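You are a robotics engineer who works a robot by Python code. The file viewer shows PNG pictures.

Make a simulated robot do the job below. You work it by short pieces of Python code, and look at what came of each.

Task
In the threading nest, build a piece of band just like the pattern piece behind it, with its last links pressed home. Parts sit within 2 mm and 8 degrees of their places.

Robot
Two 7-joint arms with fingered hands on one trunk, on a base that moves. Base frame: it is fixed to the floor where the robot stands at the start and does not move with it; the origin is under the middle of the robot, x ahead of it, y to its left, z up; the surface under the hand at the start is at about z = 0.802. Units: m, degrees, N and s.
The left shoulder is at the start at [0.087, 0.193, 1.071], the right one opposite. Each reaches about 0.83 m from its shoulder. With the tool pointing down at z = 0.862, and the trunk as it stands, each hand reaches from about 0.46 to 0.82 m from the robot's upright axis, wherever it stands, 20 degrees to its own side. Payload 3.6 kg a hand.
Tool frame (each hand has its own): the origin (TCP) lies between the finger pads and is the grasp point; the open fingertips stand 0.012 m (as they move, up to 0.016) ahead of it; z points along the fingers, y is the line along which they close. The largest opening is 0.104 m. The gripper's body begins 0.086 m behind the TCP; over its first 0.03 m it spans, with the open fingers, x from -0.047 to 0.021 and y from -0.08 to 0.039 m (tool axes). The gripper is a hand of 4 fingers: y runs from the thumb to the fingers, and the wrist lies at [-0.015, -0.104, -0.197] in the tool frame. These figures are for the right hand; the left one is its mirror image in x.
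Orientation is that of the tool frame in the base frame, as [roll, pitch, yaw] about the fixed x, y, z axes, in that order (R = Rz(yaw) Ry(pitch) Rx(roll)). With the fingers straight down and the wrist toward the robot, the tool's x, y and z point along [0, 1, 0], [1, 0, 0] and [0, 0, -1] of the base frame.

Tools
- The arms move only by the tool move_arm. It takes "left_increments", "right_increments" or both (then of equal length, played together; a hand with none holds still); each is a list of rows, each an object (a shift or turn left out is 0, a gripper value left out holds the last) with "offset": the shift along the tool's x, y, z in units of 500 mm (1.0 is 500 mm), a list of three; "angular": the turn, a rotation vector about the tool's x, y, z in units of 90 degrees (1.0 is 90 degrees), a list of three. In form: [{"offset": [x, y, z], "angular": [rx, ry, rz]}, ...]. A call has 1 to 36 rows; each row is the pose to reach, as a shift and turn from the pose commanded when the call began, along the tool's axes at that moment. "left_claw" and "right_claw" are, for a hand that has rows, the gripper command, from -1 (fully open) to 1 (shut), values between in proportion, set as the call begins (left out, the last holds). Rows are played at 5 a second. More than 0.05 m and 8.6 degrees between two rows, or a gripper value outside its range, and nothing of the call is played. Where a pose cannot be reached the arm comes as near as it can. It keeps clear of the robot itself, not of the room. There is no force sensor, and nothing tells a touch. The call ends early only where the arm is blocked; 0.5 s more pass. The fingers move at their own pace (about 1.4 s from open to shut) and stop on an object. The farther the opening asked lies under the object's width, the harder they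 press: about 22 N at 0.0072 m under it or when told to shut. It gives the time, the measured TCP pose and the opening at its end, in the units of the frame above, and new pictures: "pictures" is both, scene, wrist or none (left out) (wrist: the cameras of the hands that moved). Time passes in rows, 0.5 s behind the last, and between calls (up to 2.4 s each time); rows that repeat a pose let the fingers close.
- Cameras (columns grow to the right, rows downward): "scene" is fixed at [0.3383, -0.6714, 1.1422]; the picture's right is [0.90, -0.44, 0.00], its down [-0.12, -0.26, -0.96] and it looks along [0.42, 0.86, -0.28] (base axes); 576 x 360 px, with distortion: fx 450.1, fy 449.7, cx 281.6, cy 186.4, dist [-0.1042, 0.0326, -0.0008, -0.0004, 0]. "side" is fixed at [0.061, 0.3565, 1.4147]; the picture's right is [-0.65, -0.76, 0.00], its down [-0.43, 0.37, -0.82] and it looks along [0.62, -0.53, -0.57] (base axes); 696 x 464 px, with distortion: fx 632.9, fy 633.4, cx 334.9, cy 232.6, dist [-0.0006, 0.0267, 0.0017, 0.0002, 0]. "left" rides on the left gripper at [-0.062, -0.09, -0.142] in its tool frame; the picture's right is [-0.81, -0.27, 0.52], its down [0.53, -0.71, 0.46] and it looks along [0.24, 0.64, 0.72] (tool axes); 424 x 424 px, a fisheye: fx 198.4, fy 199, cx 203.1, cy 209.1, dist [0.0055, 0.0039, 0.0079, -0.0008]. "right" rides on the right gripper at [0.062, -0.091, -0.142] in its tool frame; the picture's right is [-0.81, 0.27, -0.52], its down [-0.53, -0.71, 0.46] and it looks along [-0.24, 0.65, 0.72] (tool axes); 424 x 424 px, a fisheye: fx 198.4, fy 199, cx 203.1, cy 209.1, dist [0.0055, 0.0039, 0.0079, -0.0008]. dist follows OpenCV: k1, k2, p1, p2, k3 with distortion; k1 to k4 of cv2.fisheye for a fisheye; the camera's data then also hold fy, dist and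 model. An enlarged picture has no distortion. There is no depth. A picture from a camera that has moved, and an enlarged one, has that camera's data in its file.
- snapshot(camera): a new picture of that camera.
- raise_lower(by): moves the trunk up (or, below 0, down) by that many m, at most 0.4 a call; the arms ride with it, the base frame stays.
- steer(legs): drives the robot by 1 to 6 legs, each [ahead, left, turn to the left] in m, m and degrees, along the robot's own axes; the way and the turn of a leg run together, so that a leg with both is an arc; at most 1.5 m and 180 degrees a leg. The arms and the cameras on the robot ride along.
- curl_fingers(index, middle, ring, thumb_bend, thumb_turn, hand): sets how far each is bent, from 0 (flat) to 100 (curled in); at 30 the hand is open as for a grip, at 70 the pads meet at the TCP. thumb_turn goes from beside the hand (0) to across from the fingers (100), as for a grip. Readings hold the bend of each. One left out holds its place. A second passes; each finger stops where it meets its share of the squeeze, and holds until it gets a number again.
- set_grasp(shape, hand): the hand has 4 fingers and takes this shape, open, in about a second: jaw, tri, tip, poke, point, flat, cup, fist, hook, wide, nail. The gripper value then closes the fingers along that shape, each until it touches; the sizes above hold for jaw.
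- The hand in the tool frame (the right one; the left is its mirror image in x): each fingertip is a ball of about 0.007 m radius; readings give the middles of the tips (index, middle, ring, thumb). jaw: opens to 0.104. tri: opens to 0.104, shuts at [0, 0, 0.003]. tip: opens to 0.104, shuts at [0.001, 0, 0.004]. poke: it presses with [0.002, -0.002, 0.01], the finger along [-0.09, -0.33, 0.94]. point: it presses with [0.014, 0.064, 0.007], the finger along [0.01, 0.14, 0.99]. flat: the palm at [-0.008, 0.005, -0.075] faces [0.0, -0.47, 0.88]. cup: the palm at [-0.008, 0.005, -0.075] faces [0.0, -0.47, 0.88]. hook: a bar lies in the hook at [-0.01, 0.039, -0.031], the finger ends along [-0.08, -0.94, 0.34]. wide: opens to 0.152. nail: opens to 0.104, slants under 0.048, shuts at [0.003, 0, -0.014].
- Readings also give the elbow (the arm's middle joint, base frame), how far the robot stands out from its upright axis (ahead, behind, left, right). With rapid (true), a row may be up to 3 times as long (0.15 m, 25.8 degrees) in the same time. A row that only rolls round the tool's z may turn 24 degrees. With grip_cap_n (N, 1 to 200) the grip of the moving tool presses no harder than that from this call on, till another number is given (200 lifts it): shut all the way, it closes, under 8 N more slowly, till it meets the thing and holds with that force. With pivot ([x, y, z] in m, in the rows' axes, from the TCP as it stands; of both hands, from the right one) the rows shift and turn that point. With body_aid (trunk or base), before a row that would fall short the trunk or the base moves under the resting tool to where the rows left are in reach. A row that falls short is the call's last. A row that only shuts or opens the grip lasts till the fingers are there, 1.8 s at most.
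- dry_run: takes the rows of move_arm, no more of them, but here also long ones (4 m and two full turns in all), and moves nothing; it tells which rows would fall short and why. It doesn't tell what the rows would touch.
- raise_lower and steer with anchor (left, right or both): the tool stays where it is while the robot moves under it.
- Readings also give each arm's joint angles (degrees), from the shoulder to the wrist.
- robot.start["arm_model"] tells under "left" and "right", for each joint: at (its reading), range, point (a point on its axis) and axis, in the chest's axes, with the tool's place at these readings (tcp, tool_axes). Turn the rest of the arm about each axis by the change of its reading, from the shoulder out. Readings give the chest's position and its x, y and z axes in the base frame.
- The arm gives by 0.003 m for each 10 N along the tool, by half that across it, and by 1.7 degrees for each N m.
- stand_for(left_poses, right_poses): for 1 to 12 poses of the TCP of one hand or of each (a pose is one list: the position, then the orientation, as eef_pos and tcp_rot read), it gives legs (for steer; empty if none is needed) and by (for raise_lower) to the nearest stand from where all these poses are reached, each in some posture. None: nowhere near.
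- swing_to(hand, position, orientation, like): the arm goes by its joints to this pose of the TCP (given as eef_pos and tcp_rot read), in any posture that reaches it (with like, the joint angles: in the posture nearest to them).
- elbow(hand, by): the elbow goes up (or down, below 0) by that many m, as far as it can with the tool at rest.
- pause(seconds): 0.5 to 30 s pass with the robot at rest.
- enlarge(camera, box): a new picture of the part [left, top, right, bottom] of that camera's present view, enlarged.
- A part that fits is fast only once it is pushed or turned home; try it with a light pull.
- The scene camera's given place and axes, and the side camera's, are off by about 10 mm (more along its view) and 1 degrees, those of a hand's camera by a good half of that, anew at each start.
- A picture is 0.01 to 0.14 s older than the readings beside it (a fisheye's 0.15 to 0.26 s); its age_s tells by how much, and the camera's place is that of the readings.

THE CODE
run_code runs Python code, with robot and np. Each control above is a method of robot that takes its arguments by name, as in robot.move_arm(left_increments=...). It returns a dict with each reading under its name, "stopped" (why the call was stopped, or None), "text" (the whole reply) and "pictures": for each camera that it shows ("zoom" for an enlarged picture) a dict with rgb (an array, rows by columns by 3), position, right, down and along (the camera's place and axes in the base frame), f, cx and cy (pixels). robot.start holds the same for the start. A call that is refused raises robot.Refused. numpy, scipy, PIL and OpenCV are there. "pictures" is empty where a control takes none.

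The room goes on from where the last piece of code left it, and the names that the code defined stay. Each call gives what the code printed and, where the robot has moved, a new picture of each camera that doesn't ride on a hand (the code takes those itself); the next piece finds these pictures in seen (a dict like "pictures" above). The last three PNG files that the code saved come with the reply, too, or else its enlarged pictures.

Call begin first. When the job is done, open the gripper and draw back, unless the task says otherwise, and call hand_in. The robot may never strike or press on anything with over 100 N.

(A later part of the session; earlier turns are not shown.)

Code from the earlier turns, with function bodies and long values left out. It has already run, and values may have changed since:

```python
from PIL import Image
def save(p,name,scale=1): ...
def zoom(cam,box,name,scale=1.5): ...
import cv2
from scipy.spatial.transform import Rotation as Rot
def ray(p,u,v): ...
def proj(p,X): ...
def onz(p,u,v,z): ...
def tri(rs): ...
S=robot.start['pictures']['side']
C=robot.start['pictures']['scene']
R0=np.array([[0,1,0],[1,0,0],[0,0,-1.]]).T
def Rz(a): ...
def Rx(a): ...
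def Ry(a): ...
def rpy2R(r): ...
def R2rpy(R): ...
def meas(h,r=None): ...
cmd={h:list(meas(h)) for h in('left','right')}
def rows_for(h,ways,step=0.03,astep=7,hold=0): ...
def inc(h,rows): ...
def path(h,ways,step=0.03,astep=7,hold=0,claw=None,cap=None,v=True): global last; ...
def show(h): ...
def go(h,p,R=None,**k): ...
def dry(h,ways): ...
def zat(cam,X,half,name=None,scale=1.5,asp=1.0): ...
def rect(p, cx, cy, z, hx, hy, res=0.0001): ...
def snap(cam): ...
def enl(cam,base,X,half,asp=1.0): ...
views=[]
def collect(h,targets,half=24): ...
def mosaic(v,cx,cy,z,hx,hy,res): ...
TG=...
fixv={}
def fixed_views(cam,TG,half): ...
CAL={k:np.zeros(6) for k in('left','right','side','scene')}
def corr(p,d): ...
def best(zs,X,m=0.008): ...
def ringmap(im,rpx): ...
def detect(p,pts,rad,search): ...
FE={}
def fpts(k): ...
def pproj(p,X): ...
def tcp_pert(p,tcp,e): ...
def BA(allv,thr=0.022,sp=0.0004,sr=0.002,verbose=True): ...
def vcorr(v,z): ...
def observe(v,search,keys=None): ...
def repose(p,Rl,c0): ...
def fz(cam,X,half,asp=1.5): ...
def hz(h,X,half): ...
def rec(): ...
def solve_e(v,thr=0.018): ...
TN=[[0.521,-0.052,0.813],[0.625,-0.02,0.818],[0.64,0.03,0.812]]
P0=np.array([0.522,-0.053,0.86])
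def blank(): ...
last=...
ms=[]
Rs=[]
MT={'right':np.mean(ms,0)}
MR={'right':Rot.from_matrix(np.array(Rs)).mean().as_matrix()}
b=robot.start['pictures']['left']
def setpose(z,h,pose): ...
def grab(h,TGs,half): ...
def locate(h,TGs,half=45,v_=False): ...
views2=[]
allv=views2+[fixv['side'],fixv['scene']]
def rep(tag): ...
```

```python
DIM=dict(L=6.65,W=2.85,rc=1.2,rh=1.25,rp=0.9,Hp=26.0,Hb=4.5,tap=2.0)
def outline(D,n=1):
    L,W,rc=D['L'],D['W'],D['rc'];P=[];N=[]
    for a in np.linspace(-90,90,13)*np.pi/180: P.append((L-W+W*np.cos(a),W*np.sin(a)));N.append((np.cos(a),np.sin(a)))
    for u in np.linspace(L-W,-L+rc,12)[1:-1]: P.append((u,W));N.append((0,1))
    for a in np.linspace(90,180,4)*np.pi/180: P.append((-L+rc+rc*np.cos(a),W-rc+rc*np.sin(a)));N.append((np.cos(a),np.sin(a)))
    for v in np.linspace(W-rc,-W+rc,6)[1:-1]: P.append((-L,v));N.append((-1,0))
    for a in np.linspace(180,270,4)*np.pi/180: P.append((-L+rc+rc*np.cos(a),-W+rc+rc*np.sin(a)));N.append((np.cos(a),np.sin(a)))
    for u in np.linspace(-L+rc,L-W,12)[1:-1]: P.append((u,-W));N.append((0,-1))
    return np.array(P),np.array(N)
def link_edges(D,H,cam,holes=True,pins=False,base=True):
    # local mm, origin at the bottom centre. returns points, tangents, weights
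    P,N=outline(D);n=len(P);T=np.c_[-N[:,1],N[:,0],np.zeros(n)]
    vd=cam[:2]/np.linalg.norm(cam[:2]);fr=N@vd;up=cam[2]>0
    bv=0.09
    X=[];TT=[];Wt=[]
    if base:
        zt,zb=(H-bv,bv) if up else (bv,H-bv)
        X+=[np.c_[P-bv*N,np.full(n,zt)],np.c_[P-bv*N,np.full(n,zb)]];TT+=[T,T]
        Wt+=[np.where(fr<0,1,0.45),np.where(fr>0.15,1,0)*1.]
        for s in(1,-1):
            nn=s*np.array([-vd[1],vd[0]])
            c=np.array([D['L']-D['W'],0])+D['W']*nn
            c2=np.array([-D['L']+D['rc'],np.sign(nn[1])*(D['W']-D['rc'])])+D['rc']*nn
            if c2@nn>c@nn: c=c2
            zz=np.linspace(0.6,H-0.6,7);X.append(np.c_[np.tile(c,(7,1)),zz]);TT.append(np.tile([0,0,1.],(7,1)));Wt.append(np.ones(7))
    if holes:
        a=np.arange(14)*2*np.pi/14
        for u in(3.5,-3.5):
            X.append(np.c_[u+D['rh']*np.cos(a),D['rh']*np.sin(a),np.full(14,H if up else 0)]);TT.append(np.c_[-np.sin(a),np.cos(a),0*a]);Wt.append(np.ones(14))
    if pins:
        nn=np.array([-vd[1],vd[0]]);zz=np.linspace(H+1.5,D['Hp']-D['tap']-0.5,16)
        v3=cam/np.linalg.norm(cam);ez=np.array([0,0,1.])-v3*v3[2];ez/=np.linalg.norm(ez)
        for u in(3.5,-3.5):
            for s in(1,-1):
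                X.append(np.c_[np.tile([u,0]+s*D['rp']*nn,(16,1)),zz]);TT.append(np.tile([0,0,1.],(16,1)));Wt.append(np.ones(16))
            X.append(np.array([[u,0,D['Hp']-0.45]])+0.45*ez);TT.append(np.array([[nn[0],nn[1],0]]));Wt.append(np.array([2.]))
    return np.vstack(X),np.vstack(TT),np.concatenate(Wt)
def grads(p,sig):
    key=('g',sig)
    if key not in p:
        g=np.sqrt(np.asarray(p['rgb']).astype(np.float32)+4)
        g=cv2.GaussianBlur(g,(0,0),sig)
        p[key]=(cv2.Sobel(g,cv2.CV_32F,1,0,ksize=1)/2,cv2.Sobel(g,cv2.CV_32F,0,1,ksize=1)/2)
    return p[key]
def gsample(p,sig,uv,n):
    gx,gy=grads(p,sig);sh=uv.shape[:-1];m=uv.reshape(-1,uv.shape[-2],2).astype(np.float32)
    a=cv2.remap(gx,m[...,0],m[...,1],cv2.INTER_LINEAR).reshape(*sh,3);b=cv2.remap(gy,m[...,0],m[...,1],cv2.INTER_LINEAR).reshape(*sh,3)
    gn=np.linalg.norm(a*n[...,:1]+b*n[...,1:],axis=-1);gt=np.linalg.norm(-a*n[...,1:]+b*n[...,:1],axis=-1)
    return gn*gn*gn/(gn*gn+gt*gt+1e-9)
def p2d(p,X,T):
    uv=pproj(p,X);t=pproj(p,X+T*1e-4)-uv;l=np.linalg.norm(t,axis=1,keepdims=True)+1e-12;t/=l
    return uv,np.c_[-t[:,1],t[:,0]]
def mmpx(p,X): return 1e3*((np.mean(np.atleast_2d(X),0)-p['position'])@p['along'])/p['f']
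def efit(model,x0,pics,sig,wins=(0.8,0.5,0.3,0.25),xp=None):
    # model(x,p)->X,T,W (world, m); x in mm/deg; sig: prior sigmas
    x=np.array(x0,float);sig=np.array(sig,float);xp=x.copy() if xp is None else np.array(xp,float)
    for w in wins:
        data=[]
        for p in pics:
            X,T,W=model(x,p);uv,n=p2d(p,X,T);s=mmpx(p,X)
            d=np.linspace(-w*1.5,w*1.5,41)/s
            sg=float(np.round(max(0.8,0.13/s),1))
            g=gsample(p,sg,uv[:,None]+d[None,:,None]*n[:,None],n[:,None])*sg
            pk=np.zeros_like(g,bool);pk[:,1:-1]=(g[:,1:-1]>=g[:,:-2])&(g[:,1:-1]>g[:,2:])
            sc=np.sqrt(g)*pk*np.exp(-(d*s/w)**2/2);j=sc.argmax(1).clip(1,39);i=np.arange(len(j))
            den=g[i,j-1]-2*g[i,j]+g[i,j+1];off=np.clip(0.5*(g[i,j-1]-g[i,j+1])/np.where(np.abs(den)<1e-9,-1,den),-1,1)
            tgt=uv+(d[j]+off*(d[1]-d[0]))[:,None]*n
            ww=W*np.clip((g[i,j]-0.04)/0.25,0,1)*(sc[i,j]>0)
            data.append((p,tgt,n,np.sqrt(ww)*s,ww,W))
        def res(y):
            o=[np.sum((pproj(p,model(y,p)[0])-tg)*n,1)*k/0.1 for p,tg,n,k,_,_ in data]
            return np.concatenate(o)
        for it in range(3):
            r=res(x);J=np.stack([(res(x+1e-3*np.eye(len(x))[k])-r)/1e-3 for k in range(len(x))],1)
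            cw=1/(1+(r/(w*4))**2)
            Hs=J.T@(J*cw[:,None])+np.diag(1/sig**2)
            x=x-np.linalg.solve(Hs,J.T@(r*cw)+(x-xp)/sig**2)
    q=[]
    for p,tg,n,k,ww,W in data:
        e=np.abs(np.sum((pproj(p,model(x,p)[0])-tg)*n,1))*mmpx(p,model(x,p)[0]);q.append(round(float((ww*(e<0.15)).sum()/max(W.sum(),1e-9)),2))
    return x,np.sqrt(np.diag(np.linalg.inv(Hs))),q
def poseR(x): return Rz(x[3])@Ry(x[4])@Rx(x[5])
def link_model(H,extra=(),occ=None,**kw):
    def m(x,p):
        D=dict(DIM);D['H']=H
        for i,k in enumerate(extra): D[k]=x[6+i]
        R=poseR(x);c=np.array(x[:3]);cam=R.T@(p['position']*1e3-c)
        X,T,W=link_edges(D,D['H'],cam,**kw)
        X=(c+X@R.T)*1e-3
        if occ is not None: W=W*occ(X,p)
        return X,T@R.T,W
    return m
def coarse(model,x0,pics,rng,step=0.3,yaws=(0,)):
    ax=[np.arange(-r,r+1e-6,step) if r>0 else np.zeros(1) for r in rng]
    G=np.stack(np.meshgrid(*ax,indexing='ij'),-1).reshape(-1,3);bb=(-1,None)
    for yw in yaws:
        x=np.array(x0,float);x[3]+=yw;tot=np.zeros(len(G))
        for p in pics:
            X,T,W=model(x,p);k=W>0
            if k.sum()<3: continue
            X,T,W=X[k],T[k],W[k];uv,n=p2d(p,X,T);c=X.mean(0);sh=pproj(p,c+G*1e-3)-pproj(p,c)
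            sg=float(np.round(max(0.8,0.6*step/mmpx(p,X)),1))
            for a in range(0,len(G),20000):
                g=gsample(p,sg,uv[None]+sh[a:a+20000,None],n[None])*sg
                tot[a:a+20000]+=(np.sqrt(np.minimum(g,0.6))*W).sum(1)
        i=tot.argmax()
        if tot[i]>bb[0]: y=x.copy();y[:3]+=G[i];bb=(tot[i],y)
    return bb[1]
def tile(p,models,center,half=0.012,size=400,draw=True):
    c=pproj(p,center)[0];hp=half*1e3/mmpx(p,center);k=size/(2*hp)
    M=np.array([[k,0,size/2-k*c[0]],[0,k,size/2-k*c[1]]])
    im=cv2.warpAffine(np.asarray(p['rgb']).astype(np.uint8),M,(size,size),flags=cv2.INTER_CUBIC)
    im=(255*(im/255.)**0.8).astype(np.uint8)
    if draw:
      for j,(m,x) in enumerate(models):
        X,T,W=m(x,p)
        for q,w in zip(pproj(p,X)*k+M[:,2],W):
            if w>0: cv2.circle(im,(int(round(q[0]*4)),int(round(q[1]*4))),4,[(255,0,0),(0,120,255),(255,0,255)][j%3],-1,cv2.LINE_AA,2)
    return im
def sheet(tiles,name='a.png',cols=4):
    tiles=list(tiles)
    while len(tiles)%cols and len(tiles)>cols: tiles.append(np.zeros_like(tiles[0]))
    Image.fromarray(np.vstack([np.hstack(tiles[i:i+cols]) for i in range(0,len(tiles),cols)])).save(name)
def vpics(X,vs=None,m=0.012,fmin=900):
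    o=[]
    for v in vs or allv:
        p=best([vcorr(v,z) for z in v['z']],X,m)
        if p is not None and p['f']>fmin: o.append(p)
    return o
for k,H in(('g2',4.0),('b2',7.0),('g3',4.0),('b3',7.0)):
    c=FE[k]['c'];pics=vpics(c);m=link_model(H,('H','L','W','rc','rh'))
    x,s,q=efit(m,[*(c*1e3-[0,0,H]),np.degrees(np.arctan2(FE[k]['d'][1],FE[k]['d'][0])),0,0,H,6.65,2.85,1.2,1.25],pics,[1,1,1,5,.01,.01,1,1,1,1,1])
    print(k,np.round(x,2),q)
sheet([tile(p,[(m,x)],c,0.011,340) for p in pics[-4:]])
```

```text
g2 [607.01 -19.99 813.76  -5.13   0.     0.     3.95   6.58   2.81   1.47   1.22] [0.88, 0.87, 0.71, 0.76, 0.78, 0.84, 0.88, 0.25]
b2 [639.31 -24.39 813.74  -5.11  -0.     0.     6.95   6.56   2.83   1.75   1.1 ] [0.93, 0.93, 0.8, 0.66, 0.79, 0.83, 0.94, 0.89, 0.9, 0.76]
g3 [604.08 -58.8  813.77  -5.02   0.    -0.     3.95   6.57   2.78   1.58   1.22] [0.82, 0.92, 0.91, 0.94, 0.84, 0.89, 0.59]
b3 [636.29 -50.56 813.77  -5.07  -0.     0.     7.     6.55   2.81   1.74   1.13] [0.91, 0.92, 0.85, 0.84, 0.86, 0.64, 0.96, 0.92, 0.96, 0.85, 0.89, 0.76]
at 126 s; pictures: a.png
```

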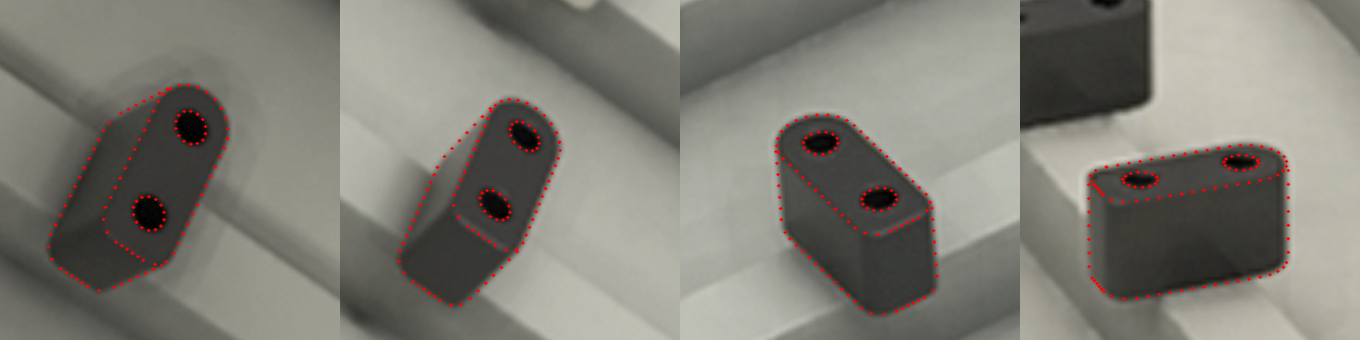

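```python
DIM.update(L=6.6,W=2.8,rc=1.6,rh=1.17)
ZM=801.8
Sc=corr(S,CAL['side']);Cc=corr(C,CAL['scene'])
PG={n:onz(Sc,u,v,0.804) for n,(u,v) in dict(A=(218,372),B=(265,390),C=(389,342),D=(350,238)).items()}
print(PG)
go('right',[0.55,-0.06,0.92],R0,v=False)
PP={n:[fz('side',X+[0,0,0.01],30),fz('scene',X+[0,0,0.01],24)] for n,X in PG.items()}
def handviews(P,R,targets,half=22,loc=None):
    go('right',P,R,hold=4,v=False)
    v=locate('right',loc or TG,30,True)
    w=grab('right',targets,half);w['e']=v['e']
    return [vcorr(w,z) for z in w['z']]
zs=handviews([0.60,0.02,0.90],R0,[PG['A']+[0,0,.01],PG['B']+[0,0,.01]]);PP['A'].append(zs[0]);PP['B'].append(zs[1])
go('right',[0.60,-0.06,0.93],v=False)
zs=handviews([0.53,-0.11,0.92],Rz(-30)@R0,[PG['C']+[0,0,.01]]);PP['C'].append(zs[0])
zs=handviews([0.68,-0.23,0.92],R0,[PG['D']+[0,0,.01],[0.626,-0.178,0.812],FE['bF']['c']]);PP['D'].append(zs[0]);PLEAN=zs[1:]
for n in PP: PP[n][0]=PP[n][0]
sheet([tile(PP[n][i],[],PG[n]+[0,0,.01],0.018,330) for i in range(3) for n in 'ABCD'])
```

```text
{'A': array([0.5877, 0.0981, 0.804 ]), 'B': array([0.5232, 0.0709, 0.804 ]), 'C': array([ 0.4779, -0.1019,  0.804 ]), 'D': array([ 0.6892, -0.225 ,  0.804 ])}
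true-cmd [-0.46  0.33 -0.1 ] [ 0.01 -0.18 -0.09] read-cmd [-1.1  2.1 -0.6] 14
true-cmd [ 0.54 -0.39 -0.38] [-0.17 -0.24  0.17] read-cmd [-1.6  0.2 -0.5] 17
true-cmd [ 0.22  1.31 -1.04] [-0.13  0.   -0.28] read-cmd [-0.3  1.6  0. ] 7
at 134 s; pictures: scene, side, a.png
```

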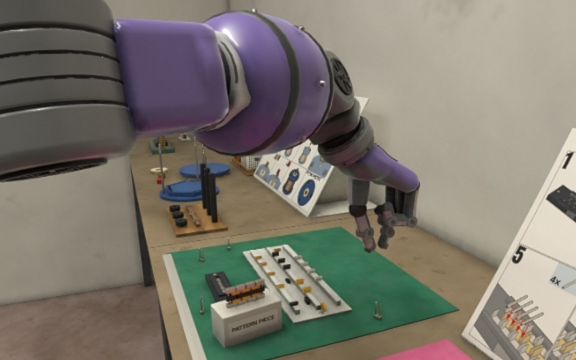

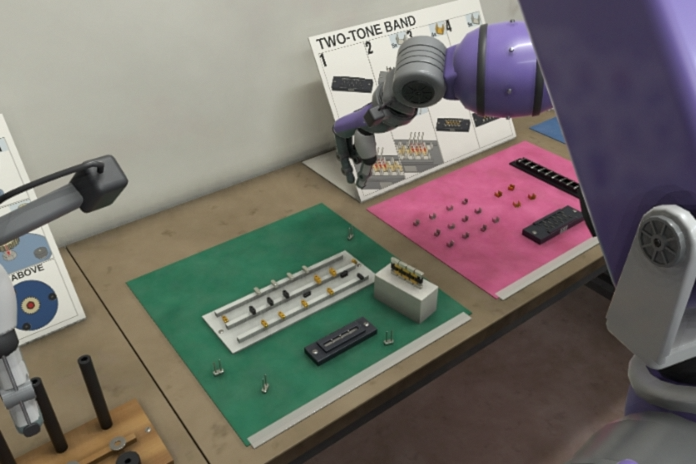

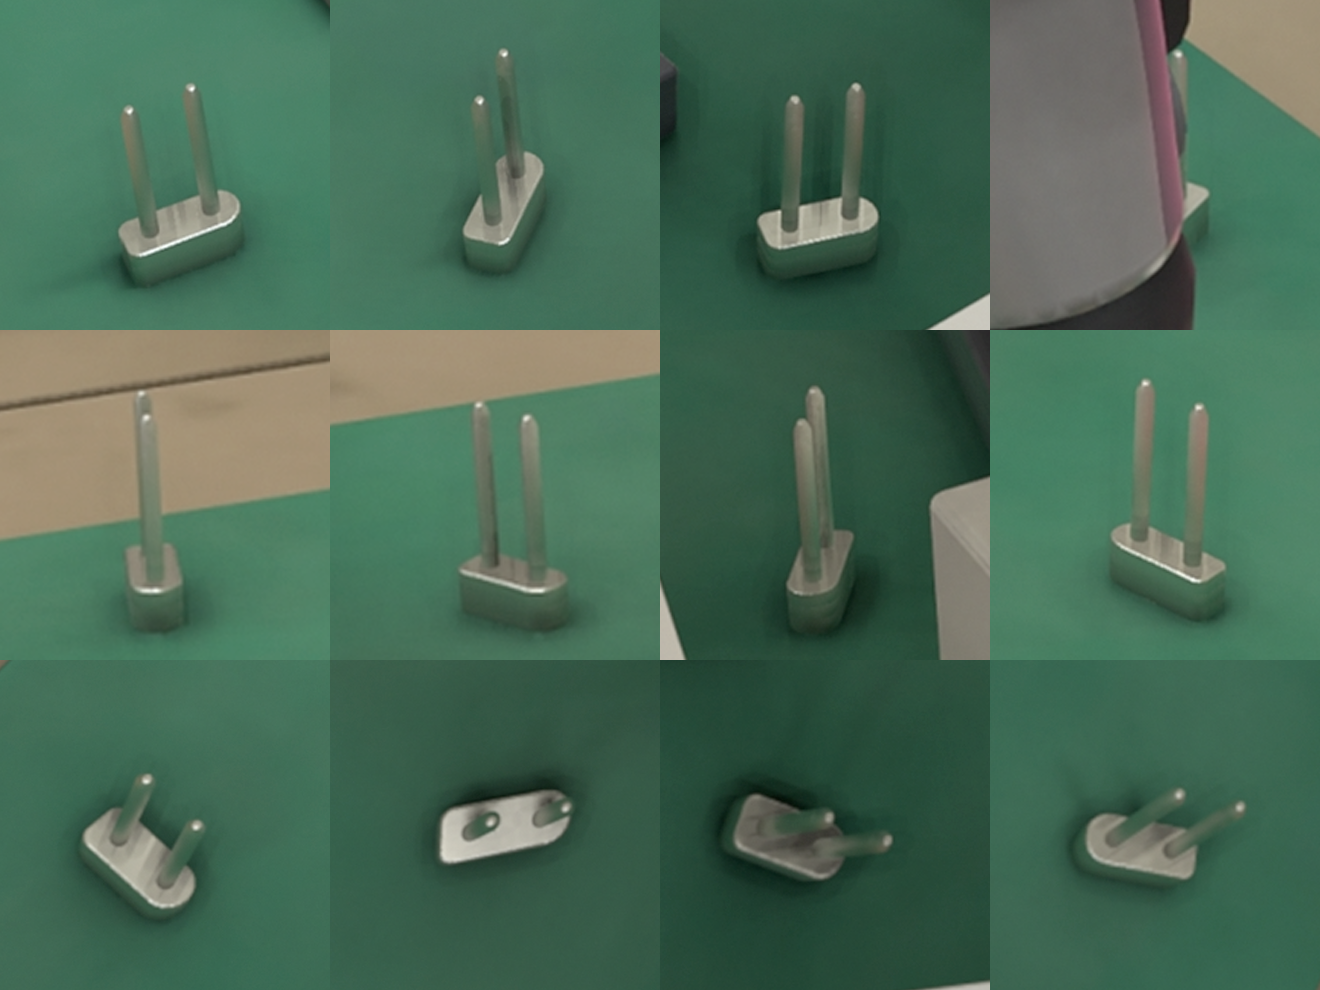

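```python
DIM.update(Hp=24.5,rp=1.0)
PP['D'][0]=fz('side',PG['D']+[0,0,0.01],30)
PL={};tl=[]
for n in 'ABCD':
    m=link_model(5.0,('H','Hp','rp'),holes=False,pins=True)
    x=coarse(m,[*(PG[n][:2]*1e3),ZM,0,0,0,5,24.5,1.0],PP[n],(4,4,0),0.5,np.arange(-180,180,10))
    bb=None
    for dy in(0,180):
        y=x.copy();y[3]+=dy
        y,s,q=efit(m,y,PP[n],[1,1,1,8,.01,.01,1,2,.3],wins=(1,.8,.5,.3,.25))
        if bb is None or sum(q)>sum(bb[1]): bb=(y,q)
        print(n,np.round(y,2),q)
    PL[n]=bb[0]
    tl.append([tile(p,[(m,bb[0])],PG[n]+[0,0,.011],0.016,280) for p in PP[n]])
sheet([t[i] for i in range(3) for t in tl])
```

```text
A [586.01  98.25 801.19  75.27   0.    -0.     5.16  24.86   1.  ] [0.62, 0.48, 0.6]
A [585.96  98.26 801.31 255.56  -0.     0.     5.32  24.8    1.  ] [0.71, 0.44, 0.73]
B [524.39  69.32 802.44 -57.95  -0.    -0.     3.18  23.87   0.98] [0.57, 0.55, 0.8]
B [524.36  69.38 802.48 122.02  -0.    -0.     3.18  23.91   0.98] [0.48, 0.49, 0.66]
C [ 477.13 -100.67  801.85   63.33    0.     -0.      4.96   24.77    0.96] [0.7, 0.27, 0.52]
C [ 477.1  -100.62  802.03  243.12   -0.      0.      5.03   24.66    0.97] [0.88, 0.35, 0.65]
D [ 689.71 -226.49  801.96  106.51    0.     -0.      4.61   24.16    0.96] [0.67, 0.61, 0.7]
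D [ 689.7  -226.48  801.92  286.58   -0.      0.      4.73   24.22    0.96] [0.63, 0.56, 0.61]
at 134 s; pictures: a.png
```

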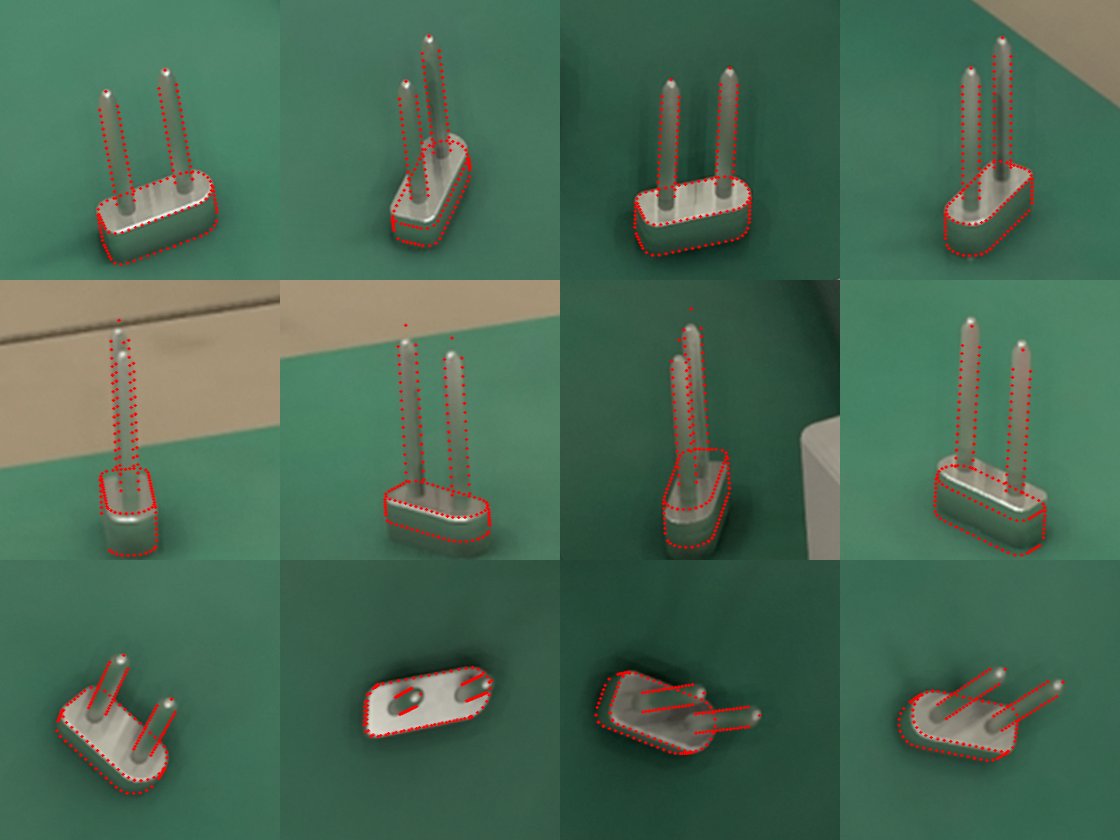

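```python
DIM.update(Hp=24.7,rp=0.97)
HL={k:(7.0 if k[0] in 'bG' else 4.0) for k in FE if k[0]!='s'}
LP={}
for k,H in HL.items():
    c=FE[k]['c'];pics=vpics(c,views2+[fixv['side']]);m=link_model(H)
    x,s,q=efit(m,[*(c*1e3-[0,0,H]),np.degrees(np.arctan2(FE[k]['d'][1],FE[k]['d'][0])),0,0],pics,[1,1,1,5,.01,.01])
    LP[k]=x;print(k,np.round(x[:4],2),np.round(np.median(q),2))
    FE[k]['d']=Rz(x[3])@[1,0,0]
mp=link_model(5.0,holes=False,pins=True)
for n,yw in zip('ABCD',(255.5,-58,243,106.5)):
    x=PL[n][:6].copy();x[2]=ZM;x[3]=yw
    x,s,q=efit(mp,x,[PP[n][0],PP[n][2]],[1,1,.3,8,.01,.01],wins=(1,.8,.5,.3,.25));PL[n]=x;print(n,np.round(x,2),q)
def calib_fixed(cam,items):
    # items: (pic, model, x)
    c0=np.array([0.58,-0.05,0.815])
    pics=[]
    for p,m,x in items:
        q=corr(p['raw'],CAL[cam]);q['item']=(m,x);pics.append(q)
    def mod(y,p):
        m,x=p['item'];X,T,W=m(x,p);R=Rot.from_rotvec(np.radians(y[3:])).as_matrix()
        return c0+(X-c0)@R.T+y[:3]*1e-3,T@R.T,W
    y,s,q=efit(mod,np.zeros(6),pics,[10,10,10,2,2,2],wins=(1.5,1.2,1,.8,.5,.4,.3,.25,.2))
    print(np.round(y,2),np.round(s,2),q)
    R=Rot.from_rotvec(np.radians(y[3:])).as_matrix();p=pics[0]
    pos=c0+R.T@(p['position']-c0-y[:3]*1e-3);Rn=R.T@np.array([p['right'],p['down'],p['along']]).T
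    p0=corr(items[0][0]['raw'],np.zeros(6));Rc=np.array([p0['right'],p0['down'],p0['along']]).T
    CAL[cam]=np.r_[Rc.T@(pos-p0['position']),Rot.from_matrix(Rc.T@Rn).as_rotvec()]
items=[(PP[n][1],mp,PL[n]) for n in 'ABCD']
for k in LP:
    p=vpics(FE[k]['c'],[fixv['scene']],0.009)
    if p: items.append((p[0],link_model(HL[k],holes=False),LP[k]))
calib_fixed('scene',items);calib_fixed('scene',items)
print(CAL['scene'][:3]*1e3,np.degrees(CAL['scene'][3:]))
sheet([tile(corr(p['raw'],CAL['scene']),[(m,x)],x[:3]*1e-3+[0,0,.011 if m is mp else .003],0.016 if m is mp else 0.01,280) for p,m,x in items[:6]+items[-2:]])
```

```text
gF [660.52  38.95 805.66  -8.38] 0.77
b1 [641.24   5.01 813.66  -4.89] 0.83
b2 [639.33 -24.39 813.68  -5.22] 0.83
b3 [636.31 -50.56 813.76  -5.23] 0.84
G1 [ 631.38 -106.13  813.74   -5.06] 0.86
G2 [ 628.94 -133.93  813.71   -5.1 ] 0.82
g1 [609.42   7.82 813.82  -5.06] 0.84
g2 [606.98 -19.98 813.77  -5.01] 0.81
g3 [604.04 -58.78 813.81  -5.1 ] 0.86
g4 [ 599.66 -103.37  813.79   -5.29] 0.88
kT [ 594.77 -158.83  813.88   -5.44] 0.78
kF [623.89 -79.88 805.83 -92.71] 0.82
bF [ 620.61 -150.12  805.8   -94.15] 0.66
A [585.85  98.28 801.79 254.89  -0.     0.  ] [0.64, 0.8]
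B [524.29  69.41 802.2  -57.98  -0.     0.  ] [0.66, 0.82]
C [ 477.11 -100.63  802.03  243.46   -0.      0.  ] [0.89, 0.67]
D [ 689.63 -226.41  801.75  106.62    0.     -0.  ] [0.66, 0.65]
[-0.13 -0.42 -0.39 -0.2  -0.7  -0.06] [0.02 0.04 0.02 0.01 0.01 0.  ] [0.49, 0.53, 0.71, 0.69, 0.42, 0.73, 0.77, 0.7, 0.81, 0.82, 0.52, 0.67, 0.44, 0.66, 0.86, 0.92, 0.76]
[ 0.  0. -0. -0.  0. -0.] [0.02 0.04 0.02 0.01 0.01 0.  ] [0.49, 0.52, 0.71, 0.7, 0.43, 0.74, 0.77, 0.7, 0.81, 0.84, 0.52, 0.67, 0.44, 0.66, 0.85, 0.92, 0.76]
[ 0.144  -6.557   8.7488] [ 0.8545 -0.8279  0.8728]
at 134 s; pictures: a.png
```

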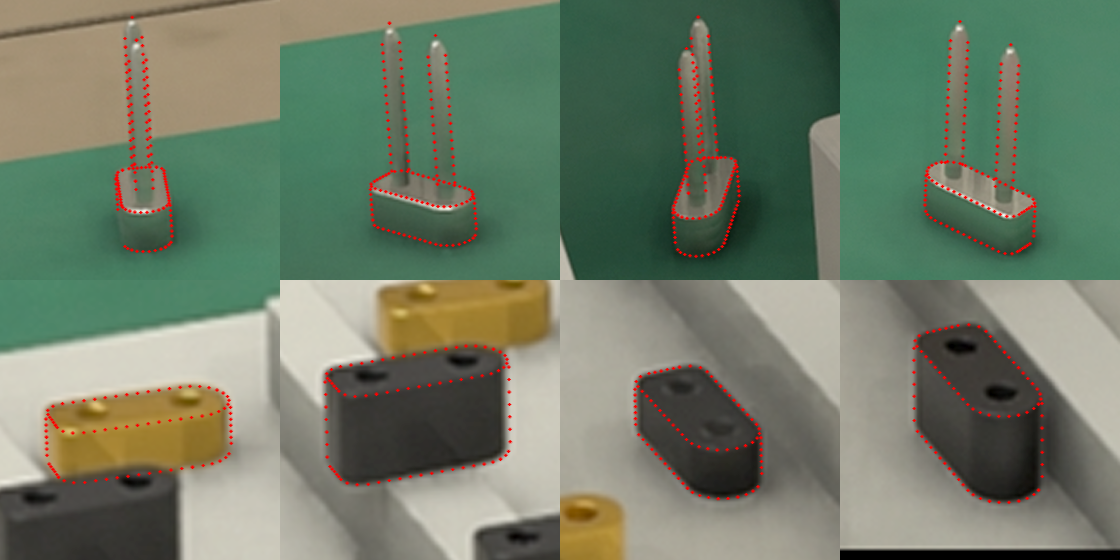

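```python
def seg(a,b,n):
    a=np.array(a,float);b=np.array(b,float);t=np.linspace(0.08,0.92,n)[:,None]
    return a+(b-a)*t,np.tile((b-a)/np.linalg.norm(b-a),(n,1))
def nest_model(x,p):
    # x: cx cy yaw | plate a b z | frame a b z | slot top half width | teeth apex, base half, z | floor z, half width, half length
    cx,cy,yw,pa,pb,pz,fa,fb,fz_,sw,ta,tb,tz,flz,fw,fl=x
    R=Rz(yw);cam=R.T@(p['position']*1e3-[cx,cy,0]);S_=[]
    for a,b,z in((pa,pb,pz),(fa,fb,fz_)):
        for s in(1,-1): S_+=[(seg([-a,s*b,z],[a,s*b,z],24),1),(seg([s*a,-b,z],[s*a,b,z],10),1)]
    for s in(1,-1):
        S_+=[(seg([-27,s*sw,fz_],[27,s*sw,fz_],20),0.7)]
        far=(cam[1]*s<0)
        for u in(-14,0,14):
            for t in(1,-1): S_+=[(seg([u,s*ta,tz],[u+t*tb,s*2.9,tz],4),1. if far or abs(cam[1])<0.15*(cam[2]-813) else 0)]
        for u in(-21,-7,7,21): S_+=[(seg([u-4.5,s*fw,flz],[u+4.5,s*fw,flz],5),1. if far and abs(cam[1])>0.3*(cam[2]-813) else 0)]
        S_+=[(seg([s*fl,-1.5,flz],[s*fl,1.5,flz],5),1. if cam[0]*s<0 and abs(cam[1])<0.6*(cam[2]-813) else 0)]
    X=np.vstack([s[0][0] for s in S_]);T=np.vstack([s[0][1] for s in S_]);W=np.concatenate([np.full(len(s[0][0]),s[1]) for s in S_])
    return (X@R.T+[cx,cy,0])*1e-3,T@R.T,W
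NC=np.array([0.5211,-0.0545,0.813])
npics=[]
for v in views2+[fixv['side']]:
    for z in v['z']:
        p=vcorr(v,z);uv=pproj(p,NC+[[0,.02,0],[0,-.02,0]])
        if p['f']>900 and ((uv>0)&(uv<p['rgb'].shape[0])).all(1).any(): npics.append(p)
npics.append(fz('side',NC,38));print(len(npics))
x0=[521.07,-54.47,85,49,16,812,33,11,815,3.6,1.4,1.5,814.5,812,3,28]
xn,s,q=efit(nest_model,x0,npics,[.3,.3,.3]+[1]*13,wins=(1.5,1.2,1,.8,.5,.3,.25))
print(np.round(xn,2),q)
sheet([tile(npics[i],[(nest_model,xn)],NC+[0,dy,0],0.025,600) for i,dy in((-1,0.015),(-3,0.015))])
```

```text
18
[520.96 -54.53  84.95  49.72  15.89 811.75  32.89  10.82 815.53   3.12   1.33   1.6  814.67 812.27   2.82  27.55] [0.46, 0.44, 0.59, 0.35, 0.19, 0.38, 0.39, 0.51, 0.54, 0.28, 0.33, 0.38, 0.52, 0.43, 0.4, 0.78, 0.77, 0.63]
at 134 s; pictures: a.png
```

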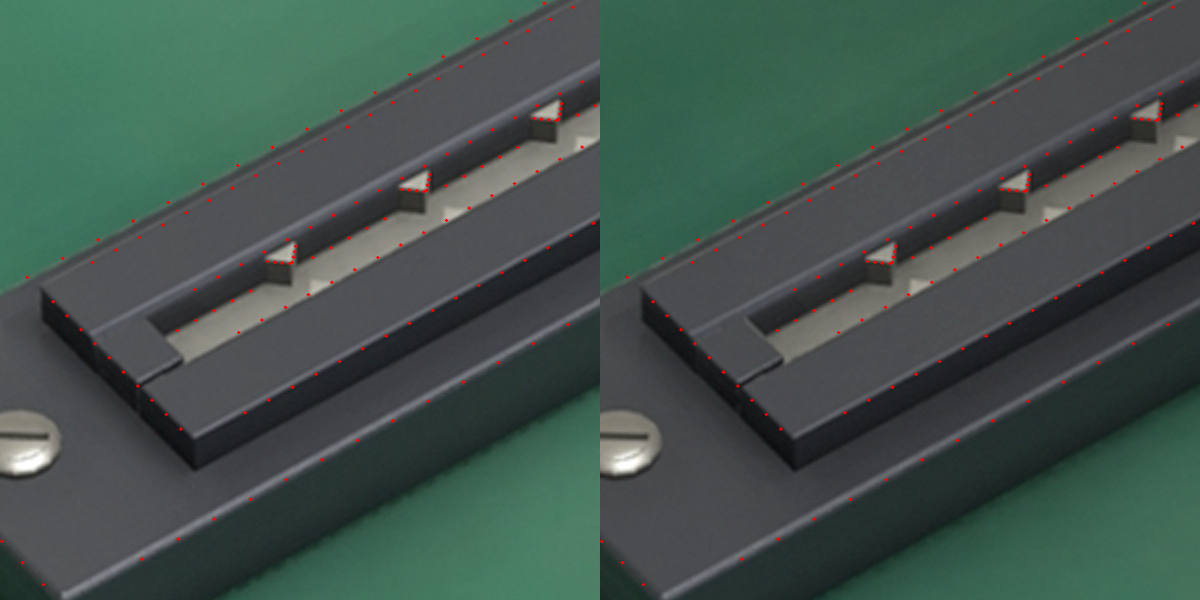

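```python
NEST=np.array([521.0,-54.5,812.1]);NU=Rz(85)@[1,0,0];NV=Rz(-5)@[1,0,0]
path('right',[([0.60,-0.10,0.93],None),([0.522,-0.053,0.92],Rz(-5)@R0),([0.522,-0.053,0.85],None)],claw=0.4,hold=4)
def three(X,hh=20,fh=24):
    v=locate('right',TN[:2],45)
    w=grab('right',[X],hh);w['e']=v['e']
    return v,[vcorr(w,w['z'][0]),fz('side',X,fh+6,1.3),fz('scene',X,fh,1.3)]
def ball_model(pose):
    def m(x,p):
        X=[];T=[];W=[]
        for j,ax in((0,[0,-0.55,0.83]),(4,[0,0.55,0.83])):
            c=pose[0]+pose[1]@(np.array(x[j:j+3])*1e-3);r=x[j+3]*1e-3;a=pose[1]@np.array(ax)
            d=p['position']-c;d/=np.linalg.norm(d);e1=np.cross(d,[0,0,1.]);e1/=np.linalg.norm(e1);e2=np.cross(d,e1)
            t=np.arange(60)*2*np.pi/60;n=np.cos(t)[:,None]*e1+np.sin(t)[:,None]*e2
            X.append(c+r*n);T.append(np.cross(d,n));inw=n@(pose[1]@[0,-np.sign(x[j+1]),0]) 
            nail=(n@(pose[1]@[0,0.45*np.sign(x[j+1]),0.9]))>0.85
            W.append(((n@a)>-0.05)*(~nail)*1.)
        return np.vstack(X),np.vstack(T),np.concatenate(W)
    return m
tl=[];FT={}
for c in(0.6,0.75,0.88,1.0):
    path('right',[(cmd['right'][0],None)],claw=c,hold=10,cap=5,v=False)
    v,pics=three(cmd['right'][0],26)
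    ft=np.array(last['right_fingertips'])*1e3;m=ball_model((v['p'],v['R']))
    x,s,q=efit(m,[*ft[0],6.3,*ft[3],6.8],pics,[3,3,3,.3]*2,wins=(2.5,2,1.5,1,.8,.5,.3))
    print(c,last['right_gripper_width'],ft[0],ft[3],'fit',np.round(x,1),q);FT[c]=(pics,v,x)
    if c in(0.75,0.88): tl+=[tile(p,[(m,x)],v['p'],0.024,400) for p in pics]
sheet(tl,cols=3)
```

```text
right pos [ 0.5214 -0.0533  0.8506] err mm [-0.6 -0.3  0.6] rot err [ 0.08 -0.21 -0.  ] w 0.0293
0.6 0.021 [ 0.  17.6  3. ] [  0.1 -17.2   2.8] fit [ -0.2  17.6   5.2   6.8  -1.  -18.8   3.3   8.4] [0.71, 0.68, 0.82]
0.75 0.0118 [ 0.7 14.6  4.5] [  0.1 -13.9   3.6] fit [ -0.2  13.9   5.    6.7  -0.4 -14.2   3.1   8.1] [0.78, 0.6, 0.81]
0.88 0.005 [0.8 9.3 4.1] [  0.1 -11.    2.6] fit [  0.7  10.5   5.1   6.7  -0.2 -10.3   4.    7.3] [0.63, 0.57, 0.85]
1.0 0.0 [2.7 3.9 4. ] [-0.6 -7.6  2.9] fit [ 1.4  4.6  6.1  5.8 -0.5 -5.9  4.   7.3] [0.3, 0.42, 0.47]
at 150 s; pictures: scene, side, a.png
```

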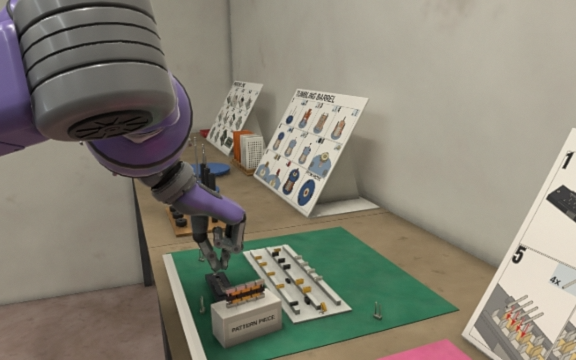

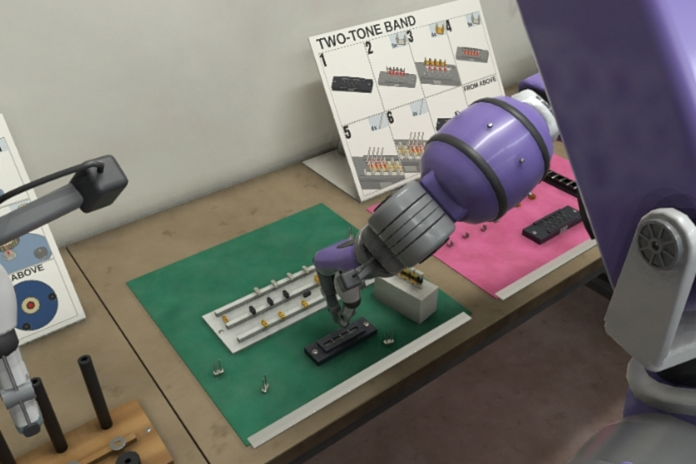

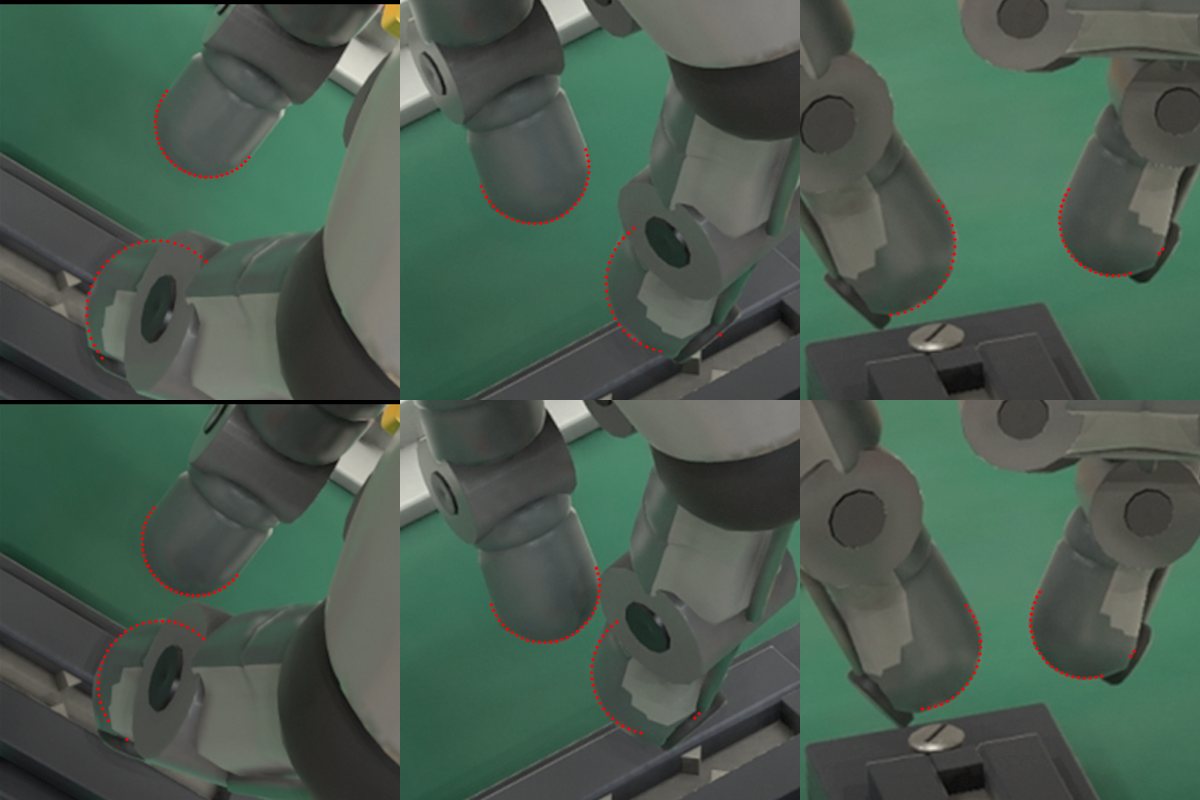

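```python
G=np.array([0.3,0.4,4.2]);TH=4.5
def HR(psi,th=None): return Rz(psi)@R0@Rx(-(TH if th is None else th))
def tcp_for(Xmm,R,g=None): return (np.array(Xmm,float)-R@(G if g is None else g))*1e-3
def finger_occ(pose,gap):
    h=gap/2
    sp=[([0.7,0.5+h+6.7,5],6.9),([0.7,0.5+h+10.5,-3],7),([0.7,0.5+h+15,-11],8.5),([1,h+20,-24],8),([-0.3,0.4-h-8.1,3.1],8.3),([-0.3,0.4-h-12.5,-5],8),([-0.3,-h-17,-14],10),([0,-h-23,-26],9),([0,-h-30,-40],11)]
    cs=[(pose[0]+pose[1]@np.array(c)*1e-3,r*1e-3) for c,r in sp]
    def occ(X,p):
        d=p['position']-X;d/=np.linalg.norm(d,axis=1,keepdims=True);ok=np.ones(len(X))
        for c,r in cs:
            w=c-X;t=np.maximum((w*d).sum(1),0);ok*=np.linalg.norm(w-t[:,None]*d,axis=1)>r
        return ok
    return occ
def loc_targets():
    # enlargements that cover the landmarks best seen from the commanded pose
    return [[0.521,-0.052,0.813,45],[0.625,-0.02,0.818,42],[0.635,0.03,0.812,36],[0.615,-0.125,0.815,42]]
def loc(v_=False): return locate('right',loc_targets(),v_=v_)
def servo(p,R,tol=0.25,n=3,up=0.003,verbose=True):
    # true TCP to p (lateral), leaves the offset in OFF
    global OFF
    OFF=np.zeros(3)
    go('right',p,R,step=0.01,hold=3,v=False)
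    for i in range(n):
        v=loc();e=(v['p']-p)*1e3;OFF=p-v['p']+cmd['right'][0]-p
        if verbose: print('  servo err',np.round(e,2),np.round(v['dr'],1),len(v.get('res',[])))
        if np.hypot(e[0],e[1])<tol or i==n-1: break
        path('right',[(p+OFF+[0,0,up],R),(p+OFF,R,0.0015)],hold=3,v=False)
    return v
def look(X,v=None,hh=18,fh=22):
    v=v or loc()
    w=grab('right',[X],hh);w['e']=v['e']
    return v,[vcorr(w,w['z'][0]),fz('side',X,fh+6,1.3),fz('scene',X,fh,1.3)]
def travel(p,R,zs=0.885,claw=None,cap=None):
    c=cmd['right'][0];w=[]
    if c[2]<zs-1e-4: w.append(([c[0],c[1],zs],None,0.012))
    w.append(([p[0],p[1],max(zs,p[2])],R))
    if p[2]<zs: w.append((p,R,0.012))
    return path('right',w,claw=claw,cap=cap,hold=2,v=False)
n='A';x=PL[n];R=HR(x[3]+90-360);pg=tcp_for([x[0],x[1],ZM+15],R)
travel(pg+[0,0,0.025],R,claw=0.72)
v=servo(pg+[0,0,0.006],R)
go('right',pg+OFF,R,step=0.002,hold=3)
v,pics=look(pg,hh=24);print((v['p']-pg)*1e3)
sheet([tile(p,[(mp,x)],pg,0.022,400) for p in pics])
```

```text
servo err [0. 0. 0.] [0. 0. 0.] 0
right pos [0.5844 0.0989 0.8215] err mm [-0.67  0.72  0.54] rot err [-0.12 -0.07 -0.09] w 0.0164
[0. 0. 0.]
at 155 s; pictures: scene, side, a.png
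```

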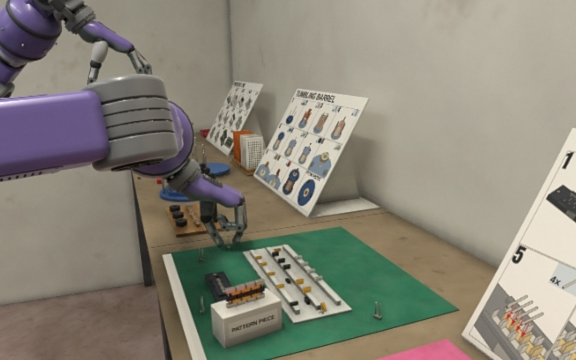

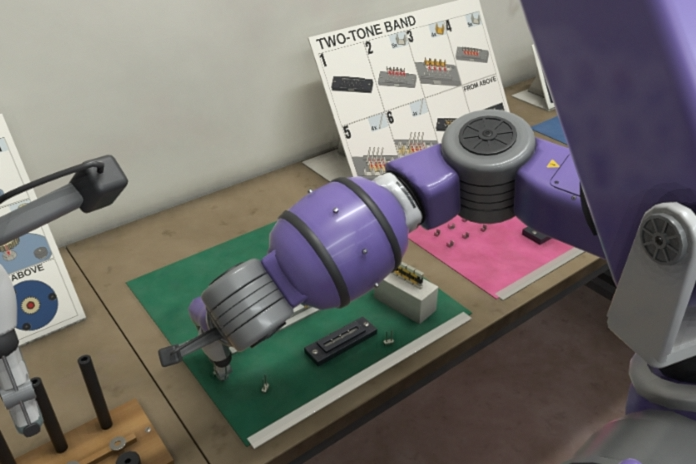

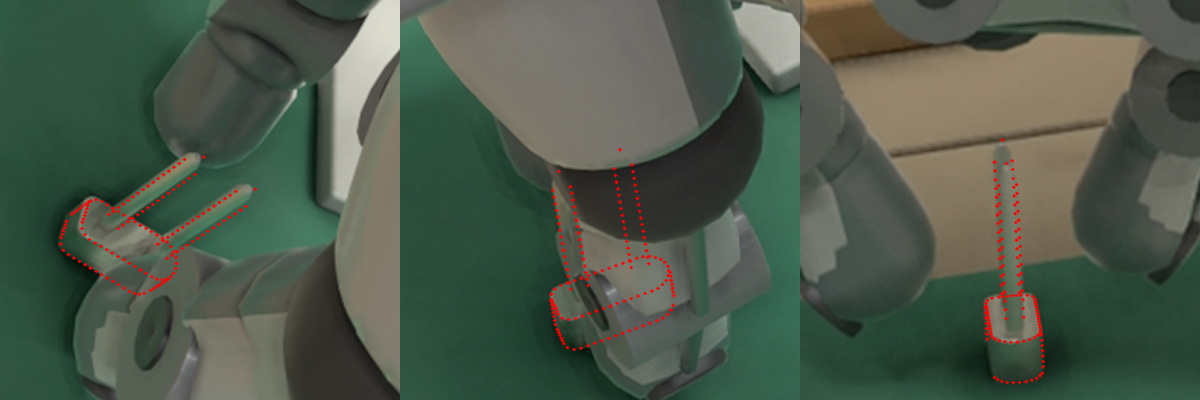

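```python
def claw(c,cap=None,hold=8):
    path('right',[(cmd['right'][0],None)],claw=c,cap=cap,hold=hold,v=False)
    print('w',last['right_gripper_width'],np.array(last['right_fingertips'])[[0,3]].ravel()*1e3)
claw(0.9,5);claw(1.0,5,10)
v,pics=look(pg,hh=24);tl=[tile(p,[(mp,x)],pg,0.022,400) for p in pics]
go('right',cmd['right'][0]+[0,0,0.02],step=0.004,hold=3)
v,pics=look(pg+[0,0,0.02],hh=24);tl+=[tile(p,[(mp,x+[0,0,20,0,0,0])],pg+[0,0,0.02],0.022,400) for p in pics]
sheet(tl,cols=3)
```

```text
w 0.0042 [  0.8   9.7   4.3   0.4 -11.1   3.5]
w 0.0 [ 2.5  2.8  4.1 -1.1 -7.9  3.9]
right pos [0.5844 0.1004 0.8412] err mm [-0.67  2.22  0.24] rot err [-0.03 -0.1  -0.09] w 0.0
at 162 s; pictures: scene, side, a.png
```

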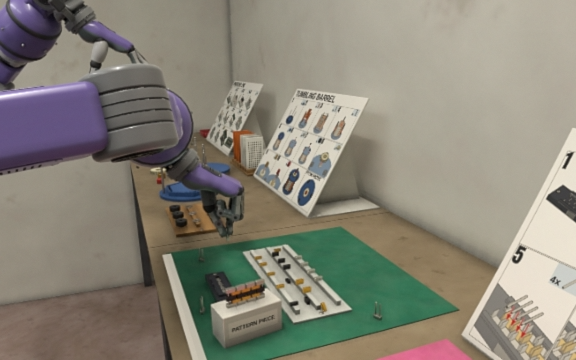

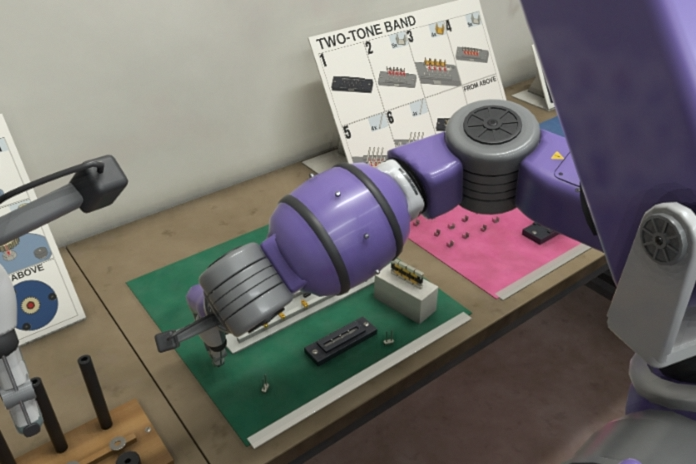

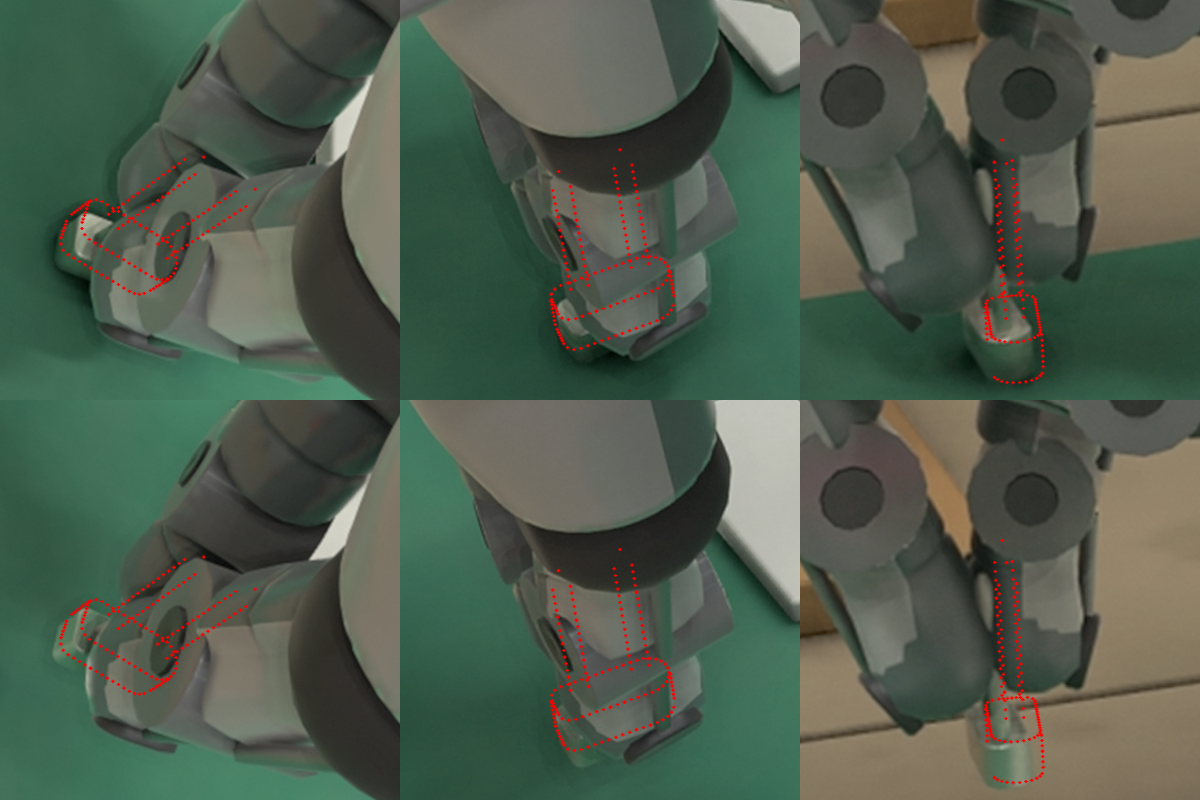

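```python
def slot(u): return NEST+u*NU
R=HR(-5);ph=tcp_for(slot(-7)+[0,0,15+22],R)
travel(ph,R,0.875)
go('right',ph,R,hold=3)
Xc=(slot(-7)+[0,0,22+5])*1e-3
v,pics=look(Xc,hh=20);print(v['dp']*1e3,v['dr'],v['res'])
x0=np.r_[slot(-7)+[0,0,22],-95,0,0]
sheet([tile(p,[],Xc,0.018,450) for p in pics])
```

```text
right pos [ 0.5198 -0.0613  0.8535] err mm [0.16 0.41 0.24] rot err [ 0.08 -0.21 -0.  ] w 0.0
[-0.0964  0.3747  0.637 ] [ 0.191  -0.1439 -0.0324] {'gF': 0.05, 'b1': 0.07, 'b2': 0.03, 'b3': 0.04, 'g1': 0.08, 'g2': 0.02, 'g3': 0.04, 'sTL': 0.02, 'sNL': 0.06, 'sNR': 0.04}
at 166 s; pictures: scene, side, a.png
```

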